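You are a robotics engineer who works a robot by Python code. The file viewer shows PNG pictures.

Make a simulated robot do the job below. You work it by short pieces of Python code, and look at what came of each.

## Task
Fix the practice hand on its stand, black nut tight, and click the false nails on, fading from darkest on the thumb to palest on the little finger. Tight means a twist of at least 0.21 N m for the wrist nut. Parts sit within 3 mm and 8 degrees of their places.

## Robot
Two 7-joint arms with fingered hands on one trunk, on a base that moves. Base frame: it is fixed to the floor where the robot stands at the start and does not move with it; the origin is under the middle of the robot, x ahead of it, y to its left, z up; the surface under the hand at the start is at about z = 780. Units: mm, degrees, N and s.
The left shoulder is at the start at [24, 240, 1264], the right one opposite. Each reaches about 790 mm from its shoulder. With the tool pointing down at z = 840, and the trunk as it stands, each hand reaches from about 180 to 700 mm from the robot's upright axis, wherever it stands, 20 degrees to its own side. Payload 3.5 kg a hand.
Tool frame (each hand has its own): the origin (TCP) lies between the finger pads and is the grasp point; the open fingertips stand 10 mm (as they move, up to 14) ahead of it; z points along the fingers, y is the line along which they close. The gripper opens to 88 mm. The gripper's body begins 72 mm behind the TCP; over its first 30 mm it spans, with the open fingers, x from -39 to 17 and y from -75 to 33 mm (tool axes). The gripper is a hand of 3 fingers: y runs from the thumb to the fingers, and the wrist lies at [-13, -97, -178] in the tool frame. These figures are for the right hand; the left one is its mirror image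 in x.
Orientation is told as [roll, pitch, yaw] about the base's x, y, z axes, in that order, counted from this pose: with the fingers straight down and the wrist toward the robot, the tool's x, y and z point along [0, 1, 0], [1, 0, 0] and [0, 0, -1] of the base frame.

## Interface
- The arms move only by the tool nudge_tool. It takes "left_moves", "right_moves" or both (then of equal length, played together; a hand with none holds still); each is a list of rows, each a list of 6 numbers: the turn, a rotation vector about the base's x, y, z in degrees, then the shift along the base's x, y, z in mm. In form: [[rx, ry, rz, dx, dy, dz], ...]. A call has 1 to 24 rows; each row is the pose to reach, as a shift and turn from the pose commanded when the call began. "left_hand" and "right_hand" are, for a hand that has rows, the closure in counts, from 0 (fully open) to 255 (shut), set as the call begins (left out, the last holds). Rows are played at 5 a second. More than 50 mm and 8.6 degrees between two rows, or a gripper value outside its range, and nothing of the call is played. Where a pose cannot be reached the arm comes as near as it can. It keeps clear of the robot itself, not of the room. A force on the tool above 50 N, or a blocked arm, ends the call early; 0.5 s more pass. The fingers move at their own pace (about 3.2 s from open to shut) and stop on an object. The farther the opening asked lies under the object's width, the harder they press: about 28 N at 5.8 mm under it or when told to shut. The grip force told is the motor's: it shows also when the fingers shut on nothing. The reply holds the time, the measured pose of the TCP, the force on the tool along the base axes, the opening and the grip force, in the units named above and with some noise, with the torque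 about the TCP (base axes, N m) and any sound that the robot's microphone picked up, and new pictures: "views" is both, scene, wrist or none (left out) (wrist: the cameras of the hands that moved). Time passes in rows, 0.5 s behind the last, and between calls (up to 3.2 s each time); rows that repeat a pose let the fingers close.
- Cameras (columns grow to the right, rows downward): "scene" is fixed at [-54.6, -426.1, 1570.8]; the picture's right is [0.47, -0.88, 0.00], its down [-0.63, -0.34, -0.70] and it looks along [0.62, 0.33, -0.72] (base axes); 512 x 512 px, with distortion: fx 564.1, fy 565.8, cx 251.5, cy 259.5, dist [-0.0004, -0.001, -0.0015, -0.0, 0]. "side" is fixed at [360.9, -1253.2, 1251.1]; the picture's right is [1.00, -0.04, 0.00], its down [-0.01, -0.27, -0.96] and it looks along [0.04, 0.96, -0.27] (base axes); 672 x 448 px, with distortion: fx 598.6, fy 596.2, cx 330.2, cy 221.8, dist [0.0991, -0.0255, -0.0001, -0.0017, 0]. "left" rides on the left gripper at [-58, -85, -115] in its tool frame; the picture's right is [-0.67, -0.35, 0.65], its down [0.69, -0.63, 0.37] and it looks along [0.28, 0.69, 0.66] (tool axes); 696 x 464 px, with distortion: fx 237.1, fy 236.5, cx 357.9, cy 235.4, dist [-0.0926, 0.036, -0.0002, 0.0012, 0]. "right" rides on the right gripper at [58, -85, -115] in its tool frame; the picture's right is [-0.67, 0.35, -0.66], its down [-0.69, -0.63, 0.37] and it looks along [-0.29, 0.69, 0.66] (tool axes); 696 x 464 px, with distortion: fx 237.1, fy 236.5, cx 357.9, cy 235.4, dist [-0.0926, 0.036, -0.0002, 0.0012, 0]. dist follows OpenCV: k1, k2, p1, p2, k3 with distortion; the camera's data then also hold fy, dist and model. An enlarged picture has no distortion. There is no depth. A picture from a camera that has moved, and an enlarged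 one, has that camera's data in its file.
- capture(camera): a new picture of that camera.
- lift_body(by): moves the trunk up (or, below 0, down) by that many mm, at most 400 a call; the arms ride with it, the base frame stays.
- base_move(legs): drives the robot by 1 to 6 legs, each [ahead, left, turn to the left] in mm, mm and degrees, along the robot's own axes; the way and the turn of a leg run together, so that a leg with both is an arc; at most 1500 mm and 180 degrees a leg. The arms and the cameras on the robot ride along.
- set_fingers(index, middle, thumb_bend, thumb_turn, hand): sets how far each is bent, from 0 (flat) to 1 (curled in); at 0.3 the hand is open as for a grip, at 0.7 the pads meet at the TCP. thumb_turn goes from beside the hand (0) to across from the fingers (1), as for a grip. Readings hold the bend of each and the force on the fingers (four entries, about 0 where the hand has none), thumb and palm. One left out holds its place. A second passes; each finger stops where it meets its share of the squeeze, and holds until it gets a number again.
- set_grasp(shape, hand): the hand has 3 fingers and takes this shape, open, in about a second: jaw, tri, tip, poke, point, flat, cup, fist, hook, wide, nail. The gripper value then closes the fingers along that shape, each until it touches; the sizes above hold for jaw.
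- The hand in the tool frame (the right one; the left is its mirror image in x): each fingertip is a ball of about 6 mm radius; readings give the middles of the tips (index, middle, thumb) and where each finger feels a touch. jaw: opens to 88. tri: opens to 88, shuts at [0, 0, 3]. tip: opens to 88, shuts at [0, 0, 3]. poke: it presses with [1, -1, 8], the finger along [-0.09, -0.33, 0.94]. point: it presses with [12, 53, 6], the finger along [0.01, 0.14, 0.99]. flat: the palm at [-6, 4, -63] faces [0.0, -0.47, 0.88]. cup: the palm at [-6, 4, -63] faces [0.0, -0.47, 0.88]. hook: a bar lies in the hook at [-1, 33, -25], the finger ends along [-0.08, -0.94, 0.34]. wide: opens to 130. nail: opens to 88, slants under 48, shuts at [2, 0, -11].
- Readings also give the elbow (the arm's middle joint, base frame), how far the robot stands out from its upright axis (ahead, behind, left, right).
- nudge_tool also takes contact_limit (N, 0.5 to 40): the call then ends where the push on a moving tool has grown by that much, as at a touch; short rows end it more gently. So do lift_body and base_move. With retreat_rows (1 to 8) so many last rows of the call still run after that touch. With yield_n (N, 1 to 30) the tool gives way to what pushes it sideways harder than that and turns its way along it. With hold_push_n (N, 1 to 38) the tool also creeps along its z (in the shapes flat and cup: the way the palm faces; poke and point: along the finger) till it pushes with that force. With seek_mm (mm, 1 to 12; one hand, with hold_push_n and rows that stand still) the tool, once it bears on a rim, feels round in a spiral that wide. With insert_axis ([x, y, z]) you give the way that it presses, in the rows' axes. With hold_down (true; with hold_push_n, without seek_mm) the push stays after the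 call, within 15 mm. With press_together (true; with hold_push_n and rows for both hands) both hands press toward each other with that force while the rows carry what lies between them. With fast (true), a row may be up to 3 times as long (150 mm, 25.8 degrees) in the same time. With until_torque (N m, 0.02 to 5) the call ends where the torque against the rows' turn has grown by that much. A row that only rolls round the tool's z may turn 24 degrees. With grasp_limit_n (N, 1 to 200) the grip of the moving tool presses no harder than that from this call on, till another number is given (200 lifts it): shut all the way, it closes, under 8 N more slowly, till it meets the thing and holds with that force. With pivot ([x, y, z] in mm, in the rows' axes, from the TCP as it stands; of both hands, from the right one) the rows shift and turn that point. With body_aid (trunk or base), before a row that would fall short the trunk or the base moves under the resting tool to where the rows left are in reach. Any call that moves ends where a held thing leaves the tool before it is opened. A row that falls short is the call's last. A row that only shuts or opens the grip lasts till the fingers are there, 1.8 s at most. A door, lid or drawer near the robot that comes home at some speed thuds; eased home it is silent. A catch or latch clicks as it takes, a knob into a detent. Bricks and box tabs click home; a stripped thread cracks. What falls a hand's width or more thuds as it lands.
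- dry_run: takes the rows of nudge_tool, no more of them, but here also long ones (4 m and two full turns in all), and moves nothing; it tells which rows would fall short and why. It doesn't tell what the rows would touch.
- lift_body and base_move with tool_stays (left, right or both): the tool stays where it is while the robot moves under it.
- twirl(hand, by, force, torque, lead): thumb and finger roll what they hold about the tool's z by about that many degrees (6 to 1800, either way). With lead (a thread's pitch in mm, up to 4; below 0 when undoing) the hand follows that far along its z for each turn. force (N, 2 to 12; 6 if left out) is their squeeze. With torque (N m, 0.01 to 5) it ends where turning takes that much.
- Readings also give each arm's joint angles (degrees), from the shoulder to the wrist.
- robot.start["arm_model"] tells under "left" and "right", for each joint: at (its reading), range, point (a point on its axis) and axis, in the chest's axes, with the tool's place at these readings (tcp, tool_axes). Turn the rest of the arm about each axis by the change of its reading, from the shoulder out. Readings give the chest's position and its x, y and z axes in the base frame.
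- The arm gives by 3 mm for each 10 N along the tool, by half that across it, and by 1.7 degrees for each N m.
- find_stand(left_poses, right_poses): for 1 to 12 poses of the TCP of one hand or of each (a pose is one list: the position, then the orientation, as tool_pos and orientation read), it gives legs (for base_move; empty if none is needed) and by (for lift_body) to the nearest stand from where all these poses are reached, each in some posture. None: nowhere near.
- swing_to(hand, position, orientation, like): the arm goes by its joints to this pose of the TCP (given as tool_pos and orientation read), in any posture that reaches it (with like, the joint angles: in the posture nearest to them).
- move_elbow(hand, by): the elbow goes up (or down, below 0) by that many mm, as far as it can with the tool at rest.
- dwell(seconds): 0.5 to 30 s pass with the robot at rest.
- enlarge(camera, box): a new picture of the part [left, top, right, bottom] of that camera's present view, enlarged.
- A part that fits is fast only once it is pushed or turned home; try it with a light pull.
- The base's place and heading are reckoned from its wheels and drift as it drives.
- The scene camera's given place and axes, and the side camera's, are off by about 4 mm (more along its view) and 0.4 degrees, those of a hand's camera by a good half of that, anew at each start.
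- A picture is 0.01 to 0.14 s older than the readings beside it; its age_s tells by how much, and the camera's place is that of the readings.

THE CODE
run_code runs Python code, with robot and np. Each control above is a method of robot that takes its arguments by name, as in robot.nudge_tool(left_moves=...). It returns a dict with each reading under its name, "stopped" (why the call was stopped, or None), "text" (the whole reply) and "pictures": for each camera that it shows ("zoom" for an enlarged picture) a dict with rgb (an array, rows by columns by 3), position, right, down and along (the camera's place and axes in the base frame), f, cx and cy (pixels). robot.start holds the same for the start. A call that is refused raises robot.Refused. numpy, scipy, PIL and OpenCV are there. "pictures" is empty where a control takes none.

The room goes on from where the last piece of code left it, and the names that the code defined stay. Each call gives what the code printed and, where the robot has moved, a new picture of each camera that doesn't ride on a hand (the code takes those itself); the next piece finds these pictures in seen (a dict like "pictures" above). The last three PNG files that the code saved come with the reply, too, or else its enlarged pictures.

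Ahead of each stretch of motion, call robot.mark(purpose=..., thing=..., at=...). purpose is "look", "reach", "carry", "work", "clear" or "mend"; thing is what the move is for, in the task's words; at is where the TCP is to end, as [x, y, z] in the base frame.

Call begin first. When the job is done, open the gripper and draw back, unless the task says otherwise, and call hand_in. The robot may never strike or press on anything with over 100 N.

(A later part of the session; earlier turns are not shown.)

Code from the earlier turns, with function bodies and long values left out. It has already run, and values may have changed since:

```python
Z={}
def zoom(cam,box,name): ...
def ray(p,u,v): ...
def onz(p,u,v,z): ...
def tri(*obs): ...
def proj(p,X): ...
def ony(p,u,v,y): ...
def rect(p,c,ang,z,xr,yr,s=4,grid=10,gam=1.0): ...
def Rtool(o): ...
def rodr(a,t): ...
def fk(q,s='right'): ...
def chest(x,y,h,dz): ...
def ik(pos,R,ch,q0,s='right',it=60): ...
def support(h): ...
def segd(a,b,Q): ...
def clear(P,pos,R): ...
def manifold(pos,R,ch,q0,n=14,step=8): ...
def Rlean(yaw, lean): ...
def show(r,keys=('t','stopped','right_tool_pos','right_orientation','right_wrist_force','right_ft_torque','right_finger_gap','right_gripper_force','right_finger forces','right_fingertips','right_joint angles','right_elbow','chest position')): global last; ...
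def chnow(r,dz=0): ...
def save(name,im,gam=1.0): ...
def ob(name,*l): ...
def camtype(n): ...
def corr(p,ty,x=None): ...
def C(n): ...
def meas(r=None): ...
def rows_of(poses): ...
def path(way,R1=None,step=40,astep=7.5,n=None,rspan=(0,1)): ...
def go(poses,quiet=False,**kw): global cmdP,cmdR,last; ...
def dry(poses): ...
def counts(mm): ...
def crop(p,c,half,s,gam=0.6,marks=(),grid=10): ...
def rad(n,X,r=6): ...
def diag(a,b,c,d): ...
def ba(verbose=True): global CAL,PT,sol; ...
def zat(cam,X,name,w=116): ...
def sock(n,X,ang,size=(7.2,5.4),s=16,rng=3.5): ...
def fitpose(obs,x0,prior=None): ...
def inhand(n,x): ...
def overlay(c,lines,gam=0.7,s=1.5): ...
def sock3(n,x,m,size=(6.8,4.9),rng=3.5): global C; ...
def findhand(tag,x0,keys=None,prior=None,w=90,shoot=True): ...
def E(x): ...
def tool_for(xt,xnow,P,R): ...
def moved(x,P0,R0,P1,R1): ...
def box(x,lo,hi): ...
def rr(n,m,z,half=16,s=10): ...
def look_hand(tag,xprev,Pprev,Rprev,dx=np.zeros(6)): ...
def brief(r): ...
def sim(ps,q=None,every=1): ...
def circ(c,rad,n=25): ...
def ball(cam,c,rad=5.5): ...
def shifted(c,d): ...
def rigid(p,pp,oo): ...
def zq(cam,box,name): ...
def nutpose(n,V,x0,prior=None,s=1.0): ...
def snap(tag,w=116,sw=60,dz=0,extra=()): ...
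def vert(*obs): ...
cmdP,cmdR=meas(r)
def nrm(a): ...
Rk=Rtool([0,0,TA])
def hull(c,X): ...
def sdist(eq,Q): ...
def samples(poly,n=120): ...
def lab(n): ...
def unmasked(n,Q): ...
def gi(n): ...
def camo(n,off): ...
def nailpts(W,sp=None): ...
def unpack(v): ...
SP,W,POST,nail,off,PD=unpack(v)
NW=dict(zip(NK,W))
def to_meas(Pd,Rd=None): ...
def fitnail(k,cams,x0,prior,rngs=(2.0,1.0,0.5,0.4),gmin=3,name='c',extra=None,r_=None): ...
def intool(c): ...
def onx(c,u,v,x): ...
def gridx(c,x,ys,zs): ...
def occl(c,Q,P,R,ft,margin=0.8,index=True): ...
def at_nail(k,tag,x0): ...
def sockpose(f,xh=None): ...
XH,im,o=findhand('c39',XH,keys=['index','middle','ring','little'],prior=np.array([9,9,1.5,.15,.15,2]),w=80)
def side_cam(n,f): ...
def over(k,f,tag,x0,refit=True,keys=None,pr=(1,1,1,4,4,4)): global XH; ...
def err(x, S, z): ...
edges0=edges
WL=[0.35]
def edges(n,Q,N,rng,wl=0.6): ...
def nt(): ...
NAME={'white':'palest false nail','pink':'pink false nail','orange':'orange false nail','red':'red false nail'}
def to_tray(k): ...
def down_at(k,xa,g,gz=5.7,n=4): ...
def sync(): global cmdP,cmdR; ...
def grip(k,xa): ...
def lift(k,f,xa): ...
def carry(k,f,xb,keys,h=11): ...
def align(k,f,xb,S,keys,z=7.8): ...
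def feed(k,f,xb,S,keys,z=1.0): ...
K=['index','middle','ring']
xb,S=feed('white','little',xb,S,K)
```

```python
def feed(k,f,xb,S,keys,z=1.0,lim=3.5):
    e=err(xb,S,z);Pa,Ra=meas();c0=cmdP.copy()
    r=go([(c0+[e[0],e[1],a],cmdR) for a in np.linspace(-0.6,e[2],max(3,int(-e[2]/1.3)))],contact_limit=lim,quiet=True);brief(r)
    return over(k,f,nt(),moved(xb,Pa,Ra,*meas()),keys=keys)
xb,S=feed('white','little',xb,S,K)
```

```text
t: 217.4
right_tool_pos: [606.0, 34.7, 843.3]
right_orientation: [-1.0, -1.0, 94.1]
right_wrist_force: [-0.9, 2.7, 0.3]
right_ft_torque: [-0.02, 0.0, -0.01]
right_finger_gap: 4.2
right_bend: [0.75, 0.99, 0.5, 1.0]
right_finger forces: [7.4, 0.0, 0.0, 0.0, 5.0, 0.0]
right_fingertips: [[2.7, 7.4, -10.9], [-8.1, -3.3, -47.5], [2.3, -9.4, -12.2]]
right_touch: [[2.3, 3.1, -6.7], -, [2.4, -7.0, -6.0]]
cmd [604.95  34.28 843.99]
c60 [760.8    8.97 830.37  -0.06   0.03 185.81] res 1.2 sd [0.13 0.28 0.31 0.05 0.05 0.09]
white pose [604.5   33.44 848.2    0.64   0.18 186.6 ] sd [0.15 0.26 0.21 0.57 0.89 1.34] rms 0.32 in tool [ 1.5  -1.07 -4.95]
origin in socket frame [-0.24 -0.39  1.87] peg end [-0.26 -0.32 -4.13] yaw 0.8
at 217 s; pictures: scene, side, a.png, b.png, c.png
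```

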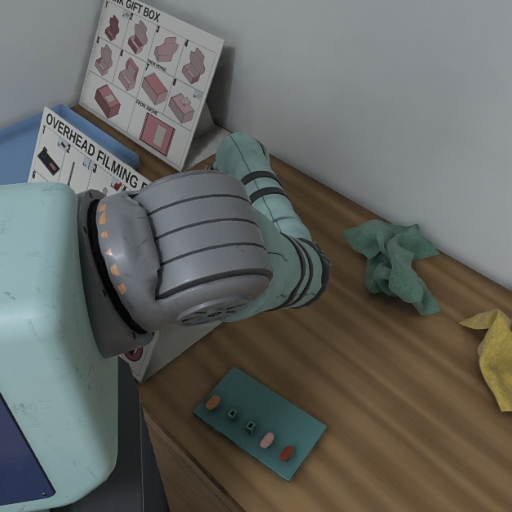

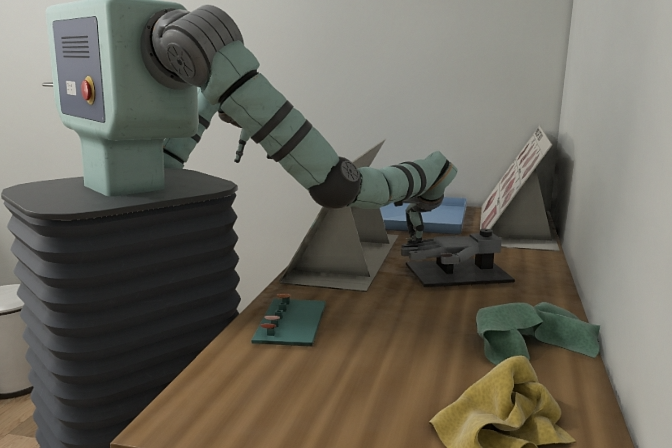

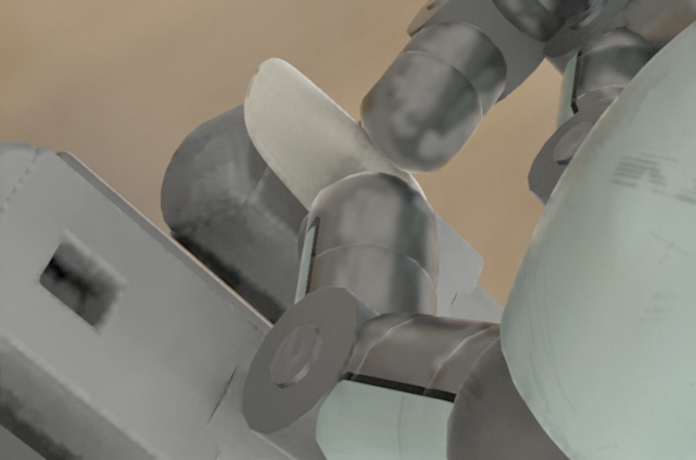

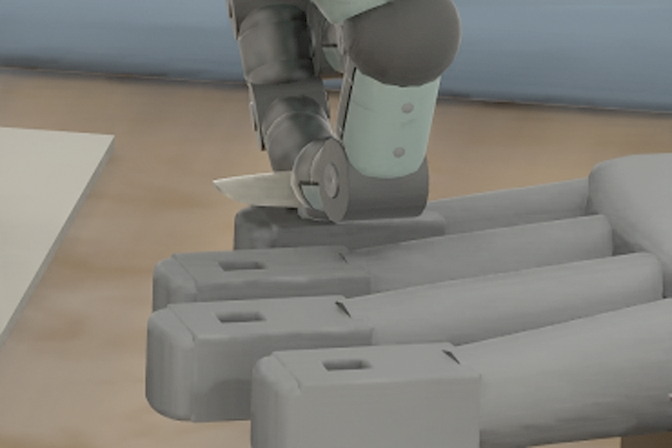

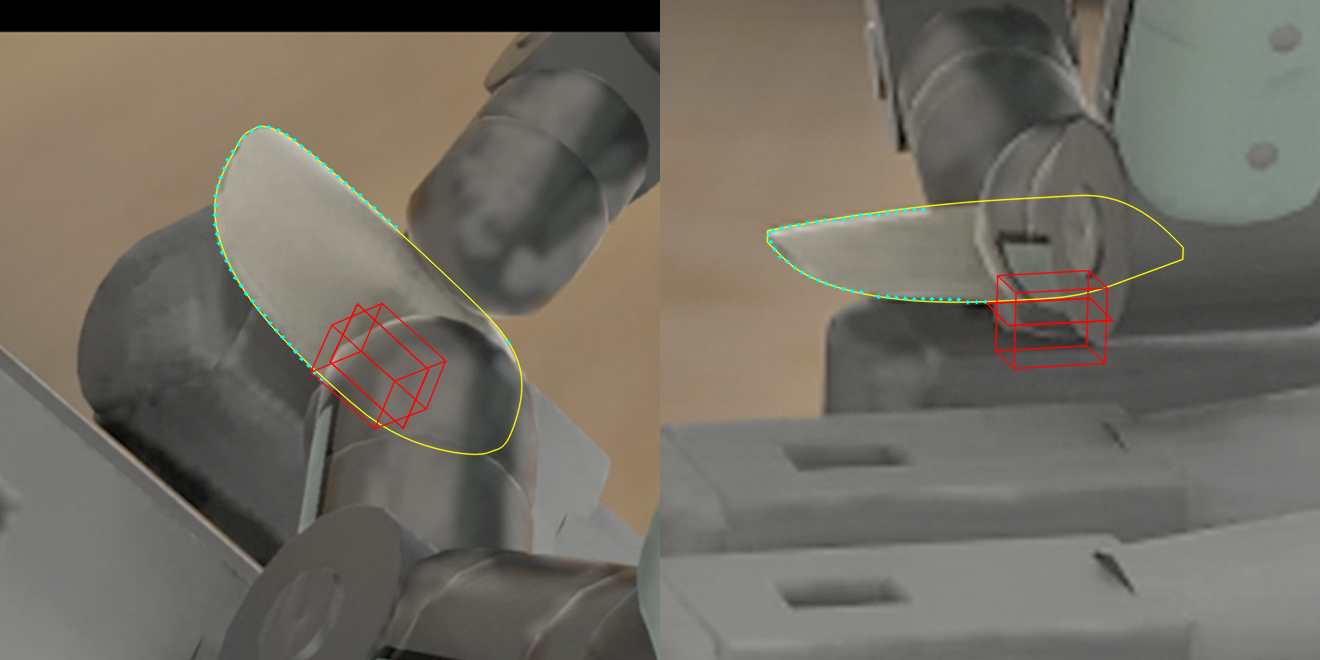

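```python
def click(k,f,xb,S,keys,force=6):
    robot.mark(purpose='work',thing=NAME[k],at=[float(a) for a in S[:3]+[3.5,0.5,0]])
    r=go([(cmdP,cmdR)],right_hand=counts(NW[k]+3),quiet=True);print('open',r['right_finger forces'],r.get('heard'))
    P,R=meas();Pd=S[:3]-R@[3.5,-0.3,0]+[0,0,8.5]
    r=go([(cmdP+[0,0,8],cmdR),(cmdP+(Pd-P),cmdR)],quiet=True);print(r['right_tool_pos'],Pd,r.get('heard'))
    xb,S=over(k,f,nt(),np.r_[S[:2],S[2]+1.7,xb[3:]],keys=keys,pr=(1,1,1,3,3,3))
    o=(xb[:3]-S[:3])@E(S)
    if not(np.abs(o[:2]).max()<1.3 and o[2]<3.3 and np.abs(xb[3:5]).max()<8 and abs(xb[5]-S[5])<6): print('NOT pressing');return xb,S
    P,R=meas();d=S[:3]-R@[3.5,-0.3,0]-P;d[2]=0
    r=go([(cmdP+d,cmdR)]*2,right_hand=255,quiet=True);P,R=meas();print('shut',r['right_finger_gap'],(P+np.array(r['right_fingertips'])[[0,2]]@R.T-S[:3])@E(S))
    r=go([(cmdP,cmdR)]*5,hold_push_n=force,quiet=True);brief(r)
    robot.mark(purpose='clear',thing=NAME[k],at=[float(a) for a in cmdP+[0,0,18]])
    r=go(path([cmdP+[0,0,21]],n=2),quiet=True);print('lift',r['right_tool_pos'],r.get('heard'));sync()
    return over(k,f,nt(),np.r_[S[:2],S[2]+.4,0,0,xb[5]],keys=keys,pr=(1,1,1,3,3,3))
xb,S=click('white','little',xb,S,K)
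```

```text
open [0.1, 0.0, 0.0, 0.2, 0.0, 0.0] None
[605.9, 33.4, 856.2] [607.76  33.57 854.89] None
c61 [759.28   9.32 831.63  -0.06   0.01 185.81] res 1.8 sd [0.13 0.29 0.35 0.05 0.05 0.09]
white pose [603.27  34.03 848.67   0.21   0.25 186.29] sd [0.07 0.09 0.07 0.45 0.33 0.55] rms 0.4 in tool [2.71 0.68 7.49]
origin in socket frame [-0.56 -0.6   1.03] peg end [-0.59 -0.58 -4.97] yaw 0.5
shut 0.0 [[ 0.26 -2.54 19.24]
 [-1.19  5.8  18.83]]
t: 222.6
right_tool_pos: [607.5, 34.7, 846.0]
right_orientation: [-1.0, -1.1, 94.1]
right_wrist_force: [-0.2, 0.3, 2.9]
right_mean force: [-0.04, 0.31, 1.12]
right_ft_torque: [0.02, 0.01, -0.02]
right_finger_gap: 0.0
right_bend: [0.76, 0.97, 0.53, 1.0]
right_finger forces: [5.3, 0.0, 0.1, 0.1, 0.1, 0.1]
right_fingertips: [[2.7, 3.6, -11.4], [-6.5, -2.8, -44.3], [2.1, -7.1, -11.3]]
right_touch: [[4.1, -1.3, -8.0], -, -]
heard: snap
cmd [607.5  34.7 846. ]
lift [606.2, 34.6, 866.4] None
c62 [759.71   9.07 830.98  -0.06   0.02 185.8 ] res 0.9 sd [0.13 0.28 0.37 0.05 0.05 0.09]
white pose [603.45  33.85 846.79   0.14   0.08 185.81] sd [0.05 0.07 0.05 0.45 0.25 0.43] rms 0.42 in tool [ 3.14 -0.93 19.55]
origin in socket frame [-0.31 -0.69 -0.18] peg end [-0.32 -0.67 -6.18] yaw 0.0
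at 223 s; pictures: scene, side, a.png, b.png, c.png
```

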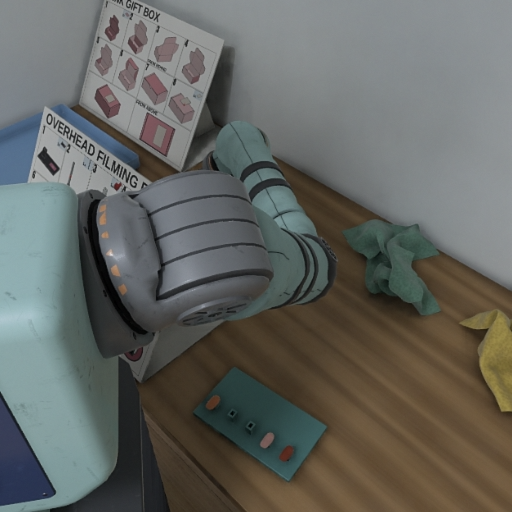

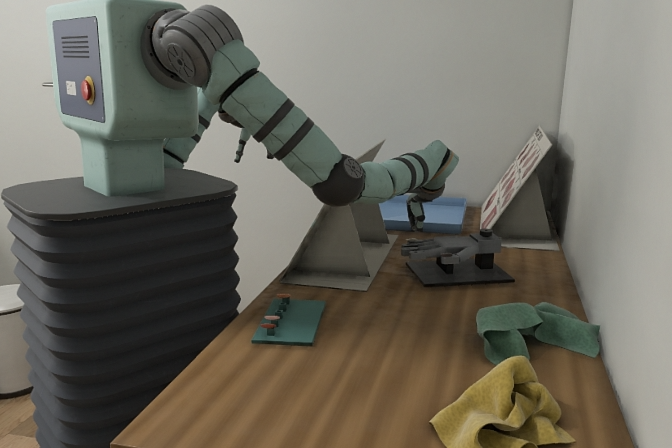

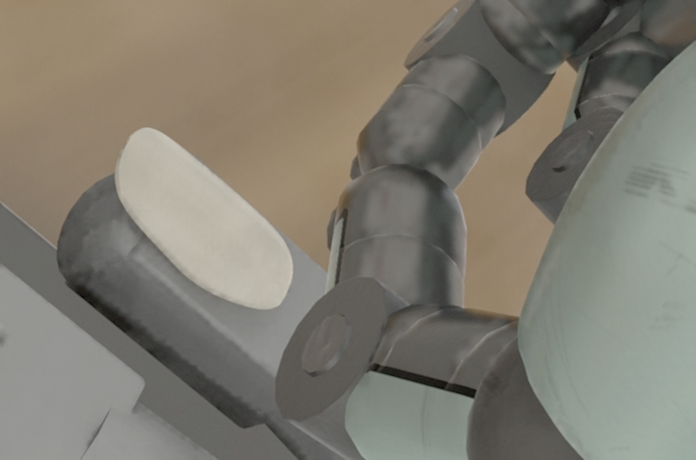

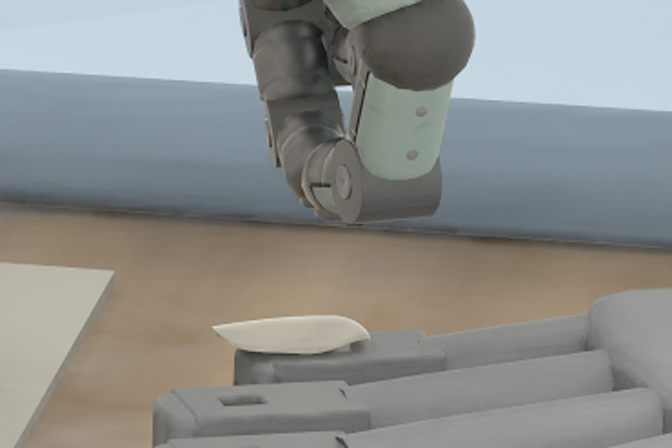

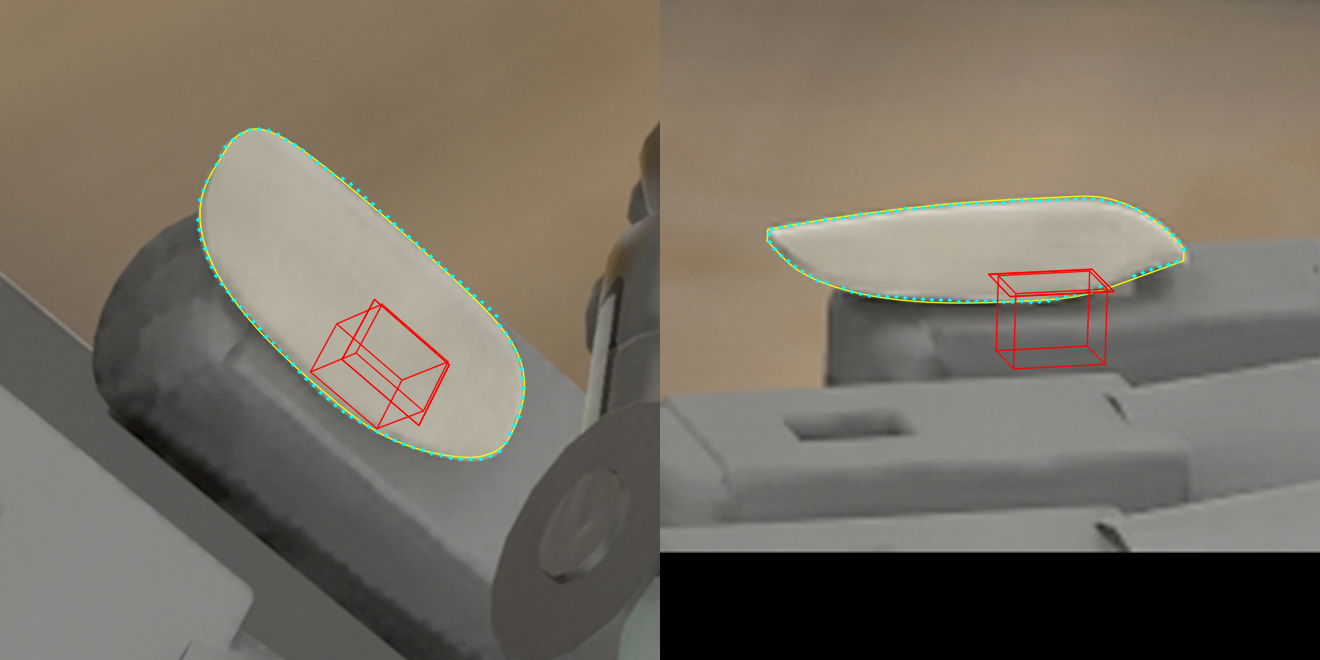

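```python
def to_tray(k):
    Pd=POST[k][:3]+[0.8,-0.5,7]
    robot.mark(purpose='reach',thing=NAME[k],at=[float(Pd[0]),float(Pd[1]),796.5])
    ps=path([cmdP+[-4,-30,10],[555,-245,875],Pd+[25,-3,14],Pd],Rk,n=17);sim(ps,every=0);dry(ps)
    r=go(ps,right_hand=counts(NW[k]+1.5),quiet=True);brief(r);print(r['right_joint angles'])
    WL[0]=0.35;sync()
    return at_nail(k,nt(),POST[k])
def inwin(g): return 4.0<g[2]<6.7 and -1<g[0]<3.2 and abs(g[1])<2.2
xa,g=to_tray('pink')
xa,g=down_at('pink',xa,g,gz=5.4)
if inwin(g): xa=grip('pink',xa)
```

```text
min clearance ('fore2', 77) max err 0.1
['every row is in reach']
t: 227.9
right_tool_pos: [302.3, -272.1, 808.1]
right_orientation: [0.2, 0.1, 80.6]
right_wrist_force: [0.0, 0.5, 0.0]
right_ft_torque: [0.05, 0.02, -0.02]
right_finger_gap: 16.4
right_bend: [0.72, 0.93, 0.5, 1.0]
right_finger forces: [0.0, 0.1, 0.1, 0.0, 0.0, 0.1]
right_fingertips: [[1.2, 14.3, -9.9], [-6.8, -3.2, -39.9], [2.4, -14.3, -12.0]]
cmd [ 300.33 -272.75  809.01]
[-51.7, 21.9, 11.1, 124.0, 84.7, -66.8, -52.6]
pink pose [ 299.46 -274.71  801.88    0.06    0.06  170.45] sd [0.23 0.33 0.5  0.28 0.29 0.46] rms 0.27 in tool [ 2.35 -3.03  6.24]
pinch centre in nail frame [-0.93 -2.24 17.83] tips [[ -1.18 -17.34  16.12]
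 [ -0.06  11.26  18.25]]
t: 229.1
right_tool_pos: [298.4, -274.0, 797.5]
right_orientation: [0.2, 0.1, 80.6]
right_wrist_force: [0.7, -0.5, 2.7]
right_ft_torque: [-0.07, 0.01, -0.03]
right_finger_gap: 16.4
right_bend: [0.72, 0.93, 0.5, 1.0]
right_finger forces: [0.1, 0.0, 0.0, 0.0, 2.6, 0.0]
right_fingertips: [[1.2, 14.3, -9.9], [-6.8, -3.2, -39.9], [2.4, -14.3, -12.0]]
right_touch: [-, -, [0.3, -33.2, -8.9]]
cmd [ 299.84 -273.97  795.67]
pink pose [ 299.03 -273.44  802.41   -0.01    0.14  170.66] sd [0.26 0.32 0.41 0.28 0.3  0.5 ] rms 0.26 in tool [-0.52  0.64 -4.92]
pinch centre in nail frame [1.98 1.43 6.7 ] tips [[  1.67 -13.67   4.97]
 [  2.89  14.93   7.13]]
t: 230.5
right_tool_pos: [297.9, -274.5, 797.0]
right_orientation: [0.2, 0.1, 80.6]
right_wrist_force: [0.1, 1.1, 0.3]
right_mean force: [-0.06, 0.47, 2.21]
right_ft_torque: [-0.01, -0.02, 0.01]
right_finger_gap: 7.6
right_bend: [0.74, 0.98, 0.5, 1.0]
right_finger forces: [4.8, 0.1, 0.0, 0.1, 3.8, 0.0]
right_fingertips: [[3.3, 7.4, -11.3], [-6.7, -2.1, -46.0], [1.8, -11.4, -11.6]]
right_touch: [[2.0, 4.6, -6.5], -, [3.3, -9.0, -6.7]]
cmd [ 299.84 -273.97  795.67]
pink pose [ 298.9  -275.13  801.84    0.55    0.66  171.23] sd [0.54 0.58 0.79 0.93 0.87 1.09] rms 0.31 in tool [-1.08 -0.47 -4.84]
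tips in nail frame [[ 4.19 -7.87  6.59]
 [ 2.9  10.95  6.72]]
at 231 s; pictures: scene, side, a.png, b.png, c.png
```

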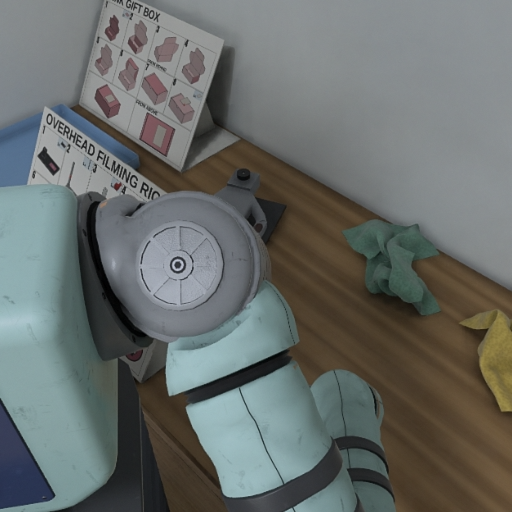

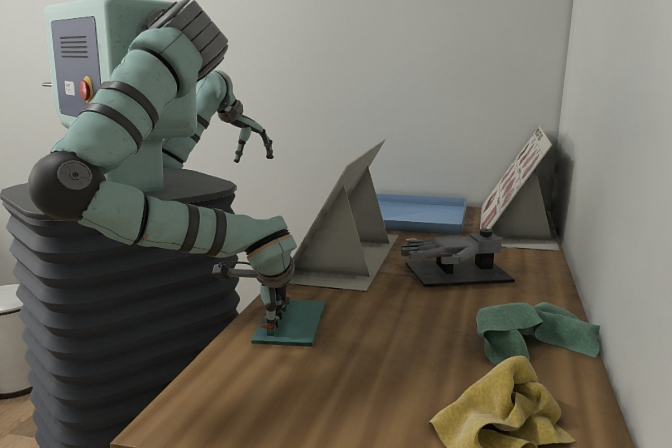

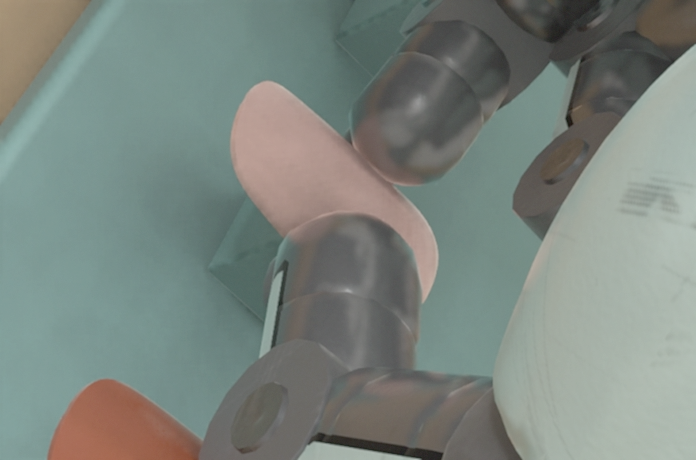

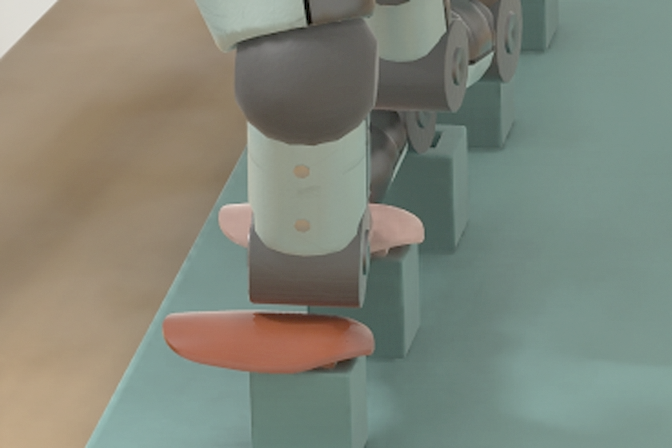

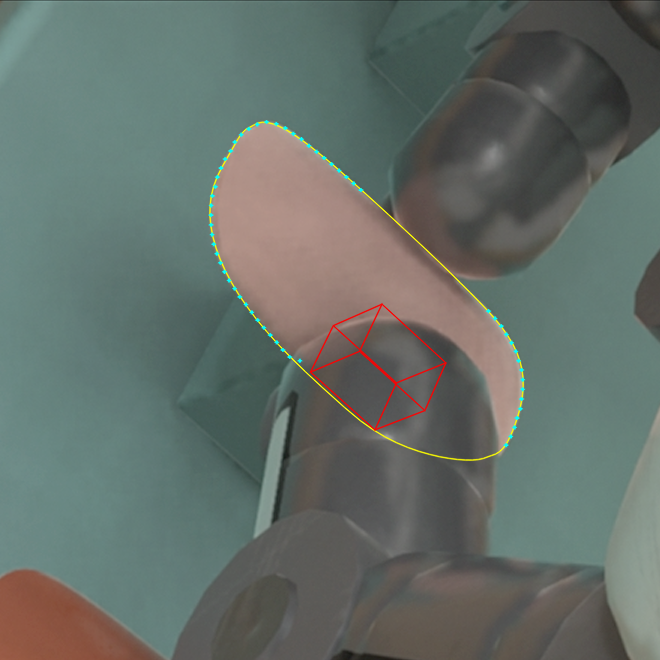

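```python
def carry(k,f,xb,keys,h=9.5):
    Pa,Ra=meas()
    Pt,Rt=tool_for(sockpose(f)+[0.8,0,h,0,0,-0.5],np.r_[xb[:3],0.5*xb[3:5],xb[5]],Pa,Ra)
    ps=path([[555,-245,878],Pt+[2,-25,18],Pt],Rt,n=17);sim(ps,every=0);dry(ps)
    r=go(ps,quiet=True);brief(r);print(r['right_elbow']);WL[0]=0.1
    return over(k,f,nt(),moved(xb,Pa,Ra,*meas()),keys=keys)
K=['index','middle']
xb,ok=lift('pink','ring',xa)
if ok: xb,S=carry('pink','ring',xb,K,h=10)
```

```text
t: 232.0
right_tool_pos: [297.9, -274.6, 821.3]
right_orientation: [0.1, 0.1, 80.6]
right_wrist_force: [0.3, -0.1, 0.5]
right_ft_torque: [0.0, -0.01, 0.03]
right_finger_gap: 7.2
right_bend: [0.74, 1.0, 0.5, 1.0]
right_finger forces: [4.4, 0.1, 0.0, 0.1, 3.9, 0.1]
right_fingertips: [[3.3, 7.4, -11.3], [-7.9, -1.3, -48.3], [1.8, -11.4, -11.6]]
right_touch: [[1.3, 4.0, -6.2], -, [1.6, -7.5, -6.4]]
cmd [ 299.84 -273.97  821.67]
pink pose [ 298.84 -275.38  826.03    1.39    0.38  171.44] sd [0.44 0.47 0.64 0.85 0.77 1.03] rms 0.18 in tool [-1.05 -0.62 -4.73]
min clearance ('cam', 78) max err 0.2
['every row is in reach']
t: 236.5
right_tool_pos: [585.3, 5.3, 852.7]
right_orientation: [0.3, -0.5, 93.9]
right_wrist_force: [-0.2, 0.5, 0.1]
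right_ft_torque: [0.0, 0.02, 0.01]
right_finger_gap: 7.1
right_bend: [0.74, 1.0, 0.5, 1.0]
right_finger forces: [5.8, 0.1, 0.0, 0.0, 5.5, 0.1]
right_fingertips: [[3.3, 7.4, -11.3], [-7.9, -1.3, -48.3], [2.4, -10.8, -12.0]]
right_touch: [[1.9, 3.8, -6.2], -, [2.3, -6.8, -6.4]]
cmd [584.77   5.33 852.22]
[396.7, -289.0, 1042.2]
c67 [760.17   9.59 829.96  -0.07   0.04 185.78] res 1.5 sd [0.27 0.38 0.53 0.05 0.05 0.1 ]
pink pose [586.27   4.49 858.11   3.88  -0.67 187.15] sd [0.08 0.16 0.12 0.55 0.43 0.81] rms 0.27 in tool [-0.88 -0.83 -5.43]
origin in socket frame [-0.63  0.92 12.25] peg end [-0.57  1.32  6.26] yaw 1.4
at 237 s; pictures: scene, side, a.png, b.png, c.png
```

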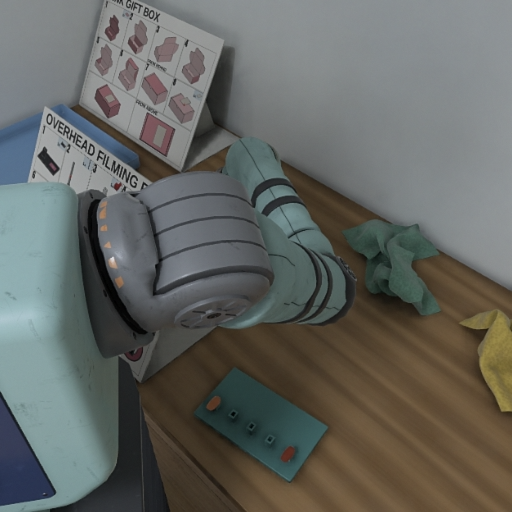

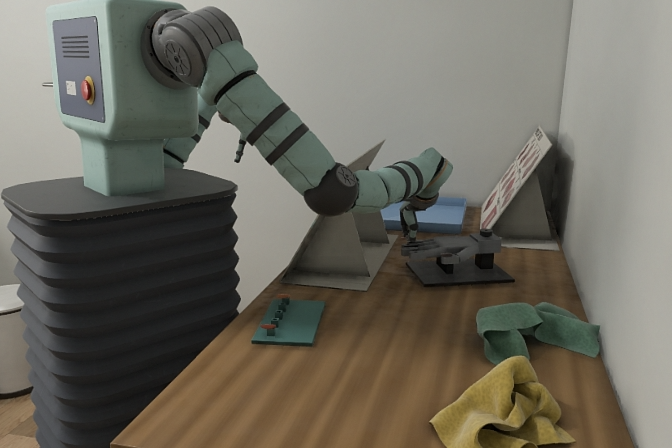

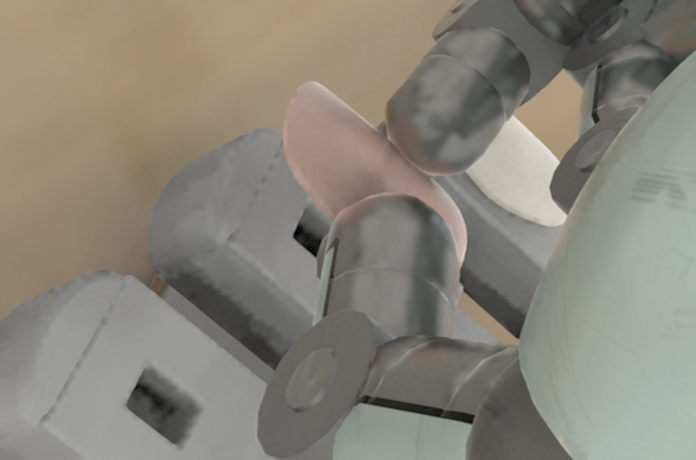

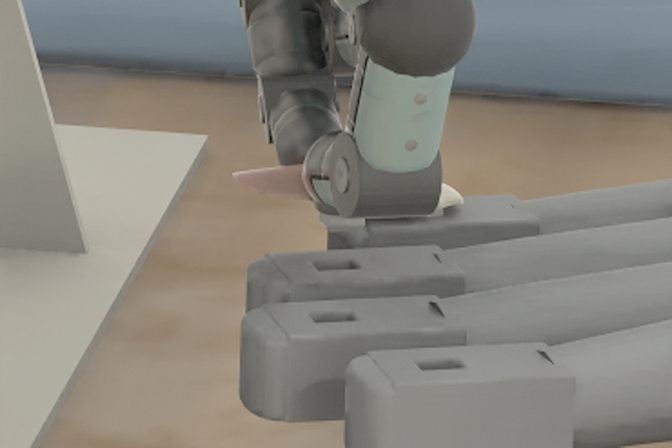

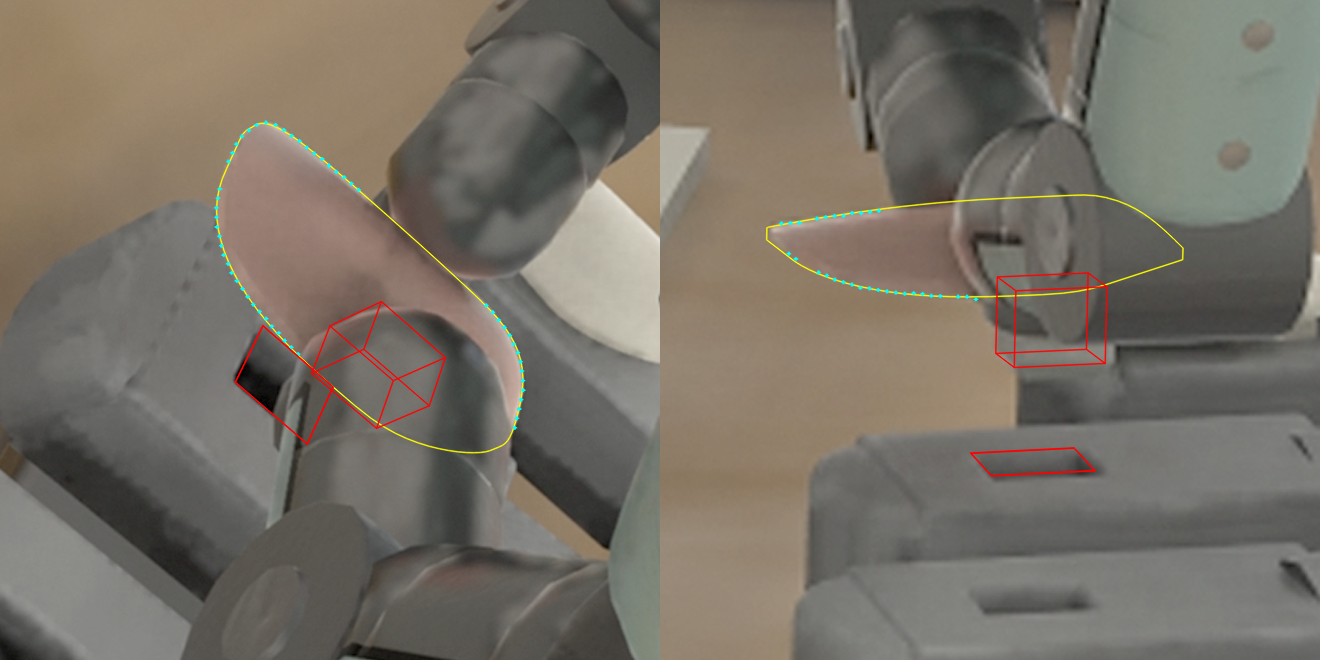

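```python
def align(k,f,xb,S,keys,z=7.5):
    Pa,Ra=meas();xt=np.r_[xb[:3],0.4*xb[3:5],S[5]];dR=E(xt)@E(xb).T
    xm=moved(xb,Pa,Ra,Pa,dR@Ra)
    r=go([(cmdP+err(xm,S,z),dR@cmdR)],quiet=True);print(r['right_tool_pos'],r['right_finger forces'])
    return over(k,f,nt(),moved(xb,Pa,Ra,*meas()),keys=keys)
xb,S=align('pink','ring',xb,S,K)
if np.abs(err(xb,S,0)[:2]).max()<1.6: xb,S=feed('pink','ring',xb,S,K,z=1.3,lim=3)
```

```text
[584.5, 6.7, 850.1] [5.7, 0.0, 0.0, 0.0, 5.7, 0.1]
c68 [761.04   9.19 830.37  -0.07   0.03 185.78] res 0.6 sd [0.28 0.39 0.5  0.05 0.05 0.1 ]
pink pose [586.32   7.19 853.82   0.7    1.08 185.07] sd [0.08 0.17 0.12 0.56 0.45 0.86] rms 0.48 in tool [-1.85  0.58 -3.68]
origin in socket frame [-0.14 -2.25  7.52] peg end [-0.25 -2.18  1.52] yaw -0.7
at 238 s; pictures: scene, side, a.png, b.png, c.png
```

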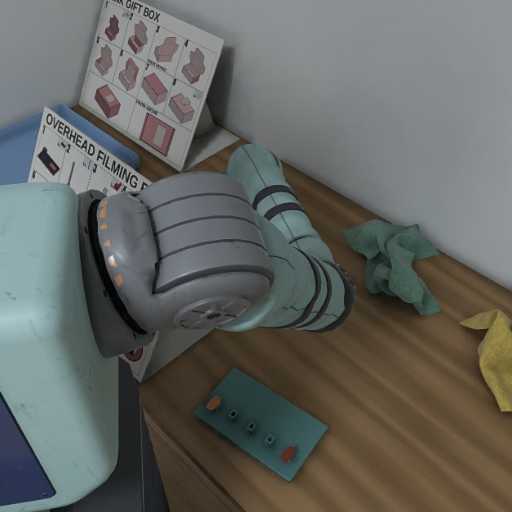

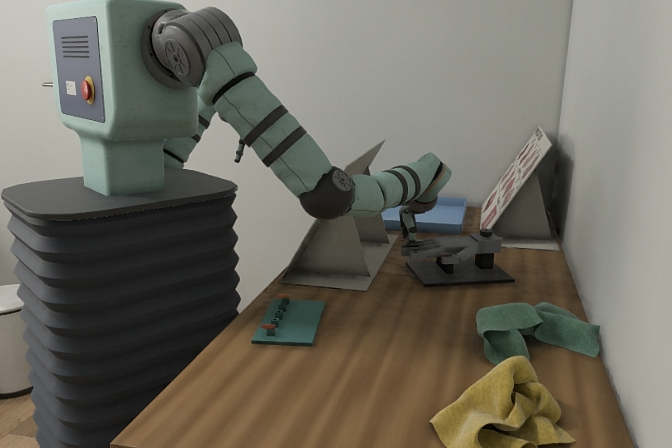

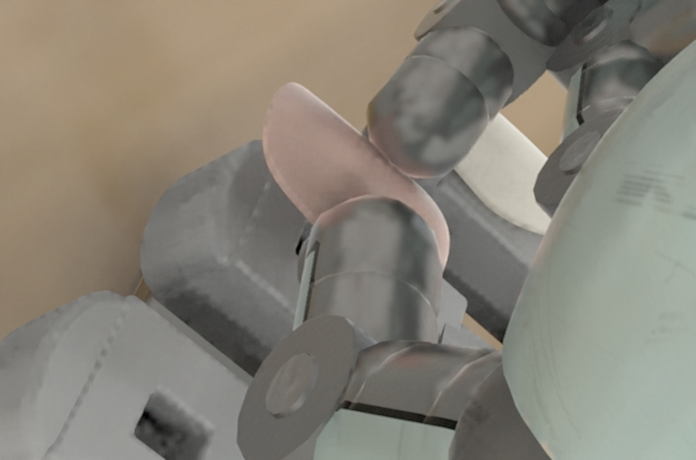

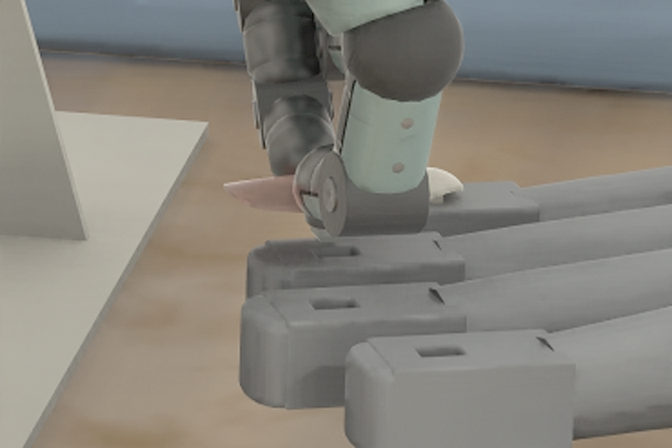

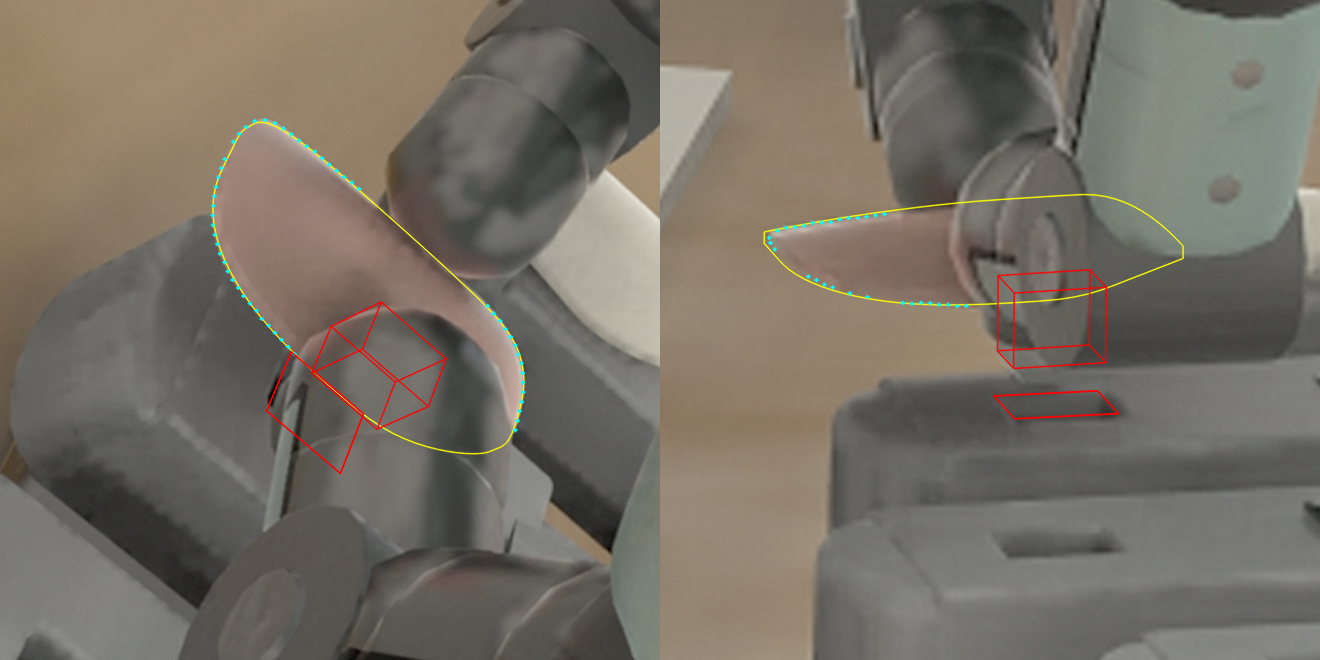

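```python
def edges(n,Q,N,rng,wl=0.6): return edges0(n,Q,N,rng,0.4 if n.startswith('d') else WL[0])
P,R=meas();cams={'c68_t':C('c68_t'),'d68':side_cam('d68','ring')}
x0=np.r_[P+R@[-1.05,-0.62,-4.73],1.5,0,185.8]
for pr in ((.4,.4,.3,3,3,3),(2,2,2,3,3,3)):
    x=fitnail('pink',cams,x0,np.array(pr),rngs=(1,.5,.4),extra=box(S,[-3.4,-2.45,0],[3.4,2.45,0]));print((x[:3]-S[:3])@E(S))
x=fitnail('pink',{'c68_t':C('c68_t')},x0,np.array((2,2,2,3,3,3)),rngs=(1,.5,.4),name='b');print((x[:3]-S[:3])@E(S))
for f_ in ('ring','middle','index'):
    c=side_cam('d68',f_);Z['_u']=c;C_=C;C=lambda n:c
    X,im,s_=sock('_u',sockpose(f_)[:3],XH[5],(6.6,4.9),rng=3);C=C_;print(f_,(X-sockpose(f_)[:3])@E(S),proj(c,X)-proj(c,sockpose(f_)[:3]))
```

```text
pink pose [586.29   7.18 853.85   0.73   0.92 185.42] sd [0.08 0.17 0.12 0.55 0.43 0.84] rms 0.67 in tool [-1.82  0.58 -3.71]
[-0.1  -2.24  7.55]
pink pose [586.3    7.25 853.81   0.64   0.77 185.72] sd [0.08 0.17 0.12 0.55 0.43 0.84] rms 0.47 in tool [-1.83  0.64 -3.67]
[-0.12 -2.31  7.51]
pink pose [585.6    5.94 855.14   1.     0.32 185.66] sd [0.51 0.91 0.96 0.9  0.88 1.14] rms 0.18 in tool [-1.07 -0.56 -5.07]
[ 0.71 -1.08  8.84]
ring [-0.16  1.62  0.  ] [[3.58 2.86]]
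middle [0.19 0.91 0.  ] [[0.39 1.74]]
index [0.03 1.16 0.  ] [[1.86 2.24]]
at 238 s; pictures: c.png, b.png
```

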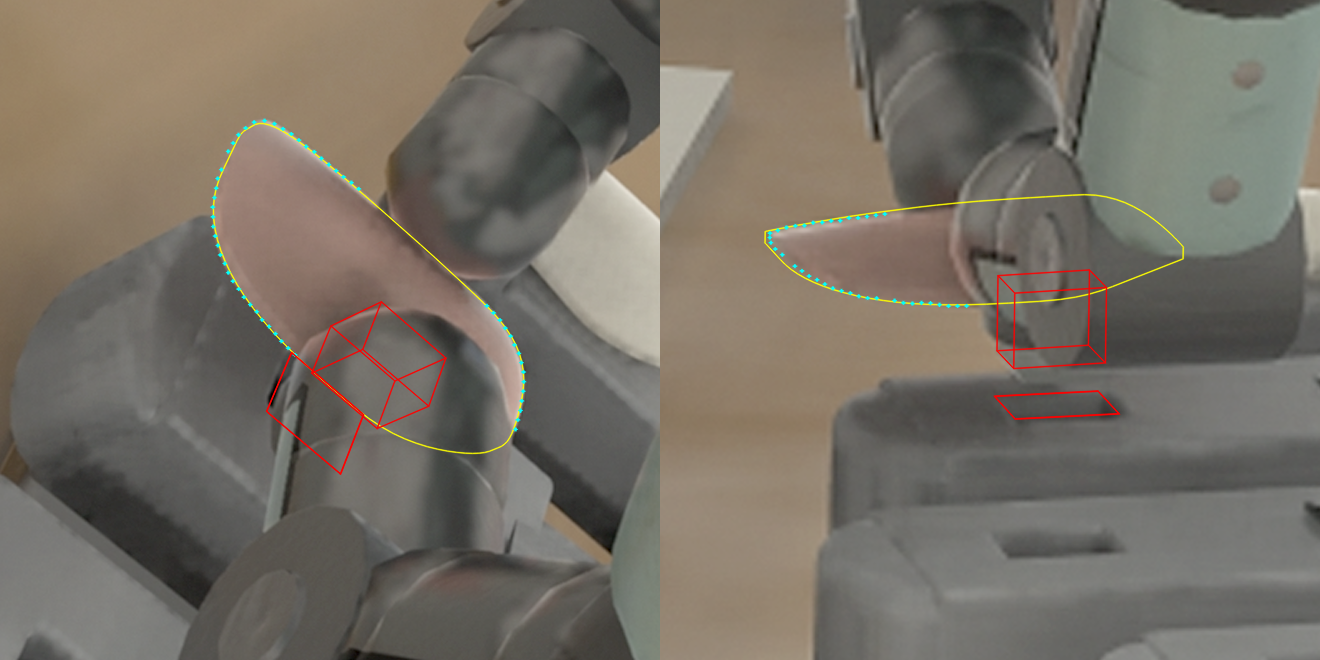

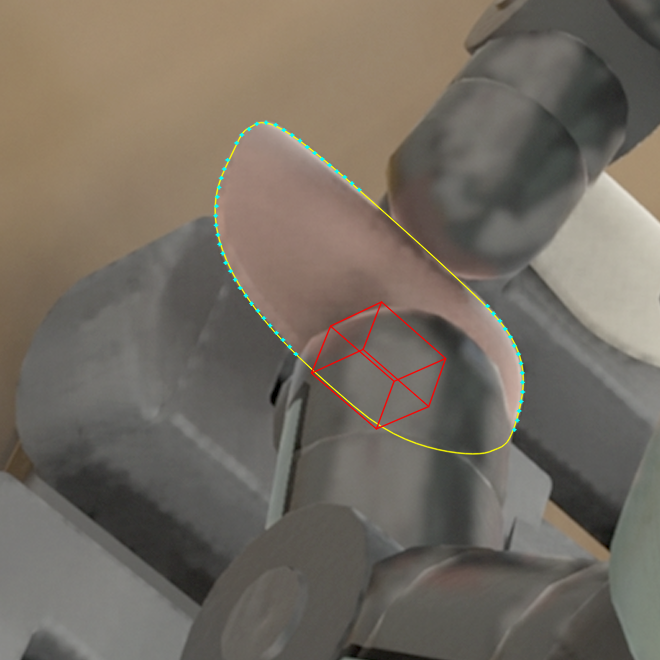

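```python
import inspect
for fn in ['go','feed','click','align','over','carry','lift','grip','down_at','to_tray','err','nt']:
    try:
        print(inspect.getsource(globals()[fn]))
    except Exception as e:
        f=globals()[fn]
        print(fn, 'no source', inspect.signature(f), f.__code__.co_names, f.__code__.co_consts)
print(cmdP, xb, S, K, XH)
```

```text
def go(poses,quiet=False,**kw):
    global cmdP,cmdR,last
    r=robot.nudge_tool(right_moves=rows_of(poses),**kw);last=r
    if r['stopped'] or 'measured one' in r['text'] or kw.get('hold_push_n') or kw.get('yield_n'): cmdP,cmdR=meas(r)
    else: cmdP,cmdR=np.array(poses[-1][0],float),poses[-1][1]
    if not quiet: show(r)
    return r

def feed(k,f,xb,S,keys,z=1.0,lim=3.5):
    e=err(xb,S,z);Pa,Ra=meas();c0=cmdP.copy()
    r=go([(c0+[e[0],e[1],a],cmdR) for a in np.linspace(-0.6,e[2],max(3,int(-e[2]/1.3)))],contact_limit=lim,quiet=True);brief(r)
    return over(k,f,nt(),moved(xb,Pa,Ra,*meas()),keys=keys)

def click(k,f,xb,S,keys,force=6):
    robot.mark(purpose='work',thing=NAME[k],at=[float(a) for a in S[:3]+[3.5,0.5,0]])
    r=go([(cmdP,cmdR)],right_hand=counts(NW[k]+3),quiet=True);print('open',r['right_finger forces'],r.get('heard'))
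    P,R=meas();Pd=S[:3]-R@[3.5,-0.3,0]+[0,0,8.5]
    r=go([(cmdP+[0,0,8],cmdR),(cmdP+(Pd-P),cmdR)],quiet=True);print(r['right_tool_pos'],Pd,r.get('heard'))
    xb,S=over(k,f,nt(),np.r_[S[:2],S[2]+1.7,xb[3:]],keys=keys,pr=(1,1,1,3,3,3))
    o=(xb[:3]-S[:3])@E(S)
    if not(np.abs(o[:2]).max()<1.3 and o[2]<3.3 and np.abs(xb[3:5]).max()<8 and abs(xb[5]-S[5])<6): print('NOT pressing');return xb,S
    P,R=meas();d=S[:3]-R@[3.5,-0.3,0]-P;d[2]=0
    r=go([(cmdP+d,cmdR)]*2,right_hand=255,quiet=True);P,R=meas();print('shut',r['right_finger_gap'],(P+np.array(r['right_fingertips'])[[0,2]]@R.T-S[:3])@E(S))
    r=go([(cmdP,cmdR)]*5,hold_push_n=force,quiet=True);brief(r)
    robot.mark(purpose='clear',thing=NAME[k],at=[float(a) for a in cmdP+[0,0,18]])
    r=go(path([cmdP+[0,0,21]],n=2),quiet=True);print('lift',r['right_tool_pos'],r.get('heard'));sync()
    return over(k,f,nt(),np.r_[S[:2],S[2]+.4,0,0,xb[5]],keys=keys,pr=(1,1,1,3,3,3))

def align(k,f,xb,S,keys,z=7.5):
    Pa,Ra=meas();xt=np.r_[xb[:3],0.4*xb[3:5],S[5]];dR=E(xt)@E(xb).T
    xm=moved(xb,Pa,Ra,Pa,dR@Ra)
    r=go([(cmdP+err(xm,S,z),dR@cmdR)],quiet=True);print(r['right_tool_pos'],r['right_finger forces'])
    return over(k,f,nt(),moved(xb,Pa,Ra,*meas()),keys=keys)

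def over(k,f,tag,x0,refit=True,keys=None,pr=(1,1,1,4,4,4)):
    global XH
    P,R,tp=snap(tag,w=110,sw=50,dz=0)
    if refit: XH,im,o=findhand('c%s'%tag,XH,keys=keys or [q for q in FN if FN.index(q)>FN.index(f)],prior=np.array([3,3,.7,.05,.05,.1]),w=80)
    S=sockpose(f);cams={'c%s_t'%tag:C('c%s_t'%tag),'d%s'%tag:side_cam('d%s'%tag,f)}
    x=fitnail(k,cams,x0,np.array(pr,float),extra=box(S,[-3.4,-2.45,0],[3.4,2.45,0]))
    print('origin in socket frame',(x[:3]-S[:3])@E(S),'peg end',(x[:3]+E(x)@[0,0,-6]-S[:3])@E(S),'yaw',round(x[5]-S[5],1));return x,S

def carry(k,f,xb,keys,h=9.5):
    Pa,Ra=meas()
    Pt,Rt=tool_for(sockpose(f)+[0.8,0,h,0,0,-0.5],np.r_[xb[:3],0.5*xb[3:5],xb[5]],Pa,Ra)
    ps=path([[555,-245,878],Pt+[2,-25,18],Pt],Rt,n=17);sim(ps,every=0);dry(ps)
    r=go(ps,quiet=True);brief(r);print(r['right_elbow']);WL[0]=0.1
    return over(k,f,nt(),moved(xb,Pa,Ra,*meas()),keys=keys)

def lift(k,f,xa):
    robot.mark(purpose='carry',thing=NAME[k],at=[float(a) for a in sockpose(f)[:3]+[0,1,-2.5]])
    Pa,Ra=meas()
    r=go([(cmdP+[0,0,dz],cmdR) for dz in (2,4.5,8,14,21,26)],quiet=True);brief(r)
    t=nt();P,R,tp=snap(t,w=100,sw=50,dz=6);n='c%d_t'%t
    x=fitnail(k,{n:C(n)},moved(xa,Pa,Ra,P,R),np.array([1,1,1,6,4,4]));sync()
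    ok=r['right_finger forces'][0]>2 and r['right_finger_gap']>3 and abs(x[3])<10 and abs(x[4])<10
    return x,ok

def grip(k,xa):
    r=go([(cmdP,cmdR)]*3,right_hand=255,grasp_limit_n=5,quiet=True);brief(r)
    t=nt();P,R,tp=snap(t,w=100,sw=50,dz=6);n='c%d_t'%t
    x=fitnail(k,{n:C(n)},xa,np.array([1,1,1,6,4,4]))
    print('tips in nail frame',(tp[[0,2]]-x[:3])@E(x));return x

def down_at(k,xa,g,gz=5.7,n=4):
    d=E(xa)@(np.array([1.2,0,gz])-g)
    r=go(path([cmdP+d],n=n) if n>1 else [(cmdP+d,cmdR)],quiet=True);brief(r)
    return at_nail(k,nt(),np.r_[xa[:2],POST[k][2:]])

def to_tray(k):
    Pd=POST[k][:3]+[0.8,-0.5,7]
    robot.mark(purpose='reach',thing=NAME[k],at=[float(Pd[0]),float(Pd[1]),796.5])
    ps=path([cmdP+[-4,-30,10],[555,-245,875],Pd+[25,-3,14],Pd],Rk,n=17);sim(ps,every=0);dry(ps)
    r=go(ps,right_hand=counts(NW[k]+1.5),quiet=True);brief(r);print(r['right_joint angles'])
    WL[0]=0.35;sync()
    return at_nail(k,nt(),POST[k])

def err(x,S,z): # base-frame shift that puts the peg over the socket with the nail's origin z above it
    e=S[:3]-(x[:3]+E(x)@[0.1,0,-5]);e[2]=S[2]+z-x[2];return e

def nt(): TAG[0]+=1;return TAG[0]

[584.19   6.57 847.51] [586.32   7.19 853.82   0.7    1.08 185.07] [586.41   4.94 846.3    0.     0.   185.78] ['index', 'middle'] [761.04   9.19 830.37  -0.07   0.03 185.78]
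at 238 s; pictures: none, as the robot has not moved
```

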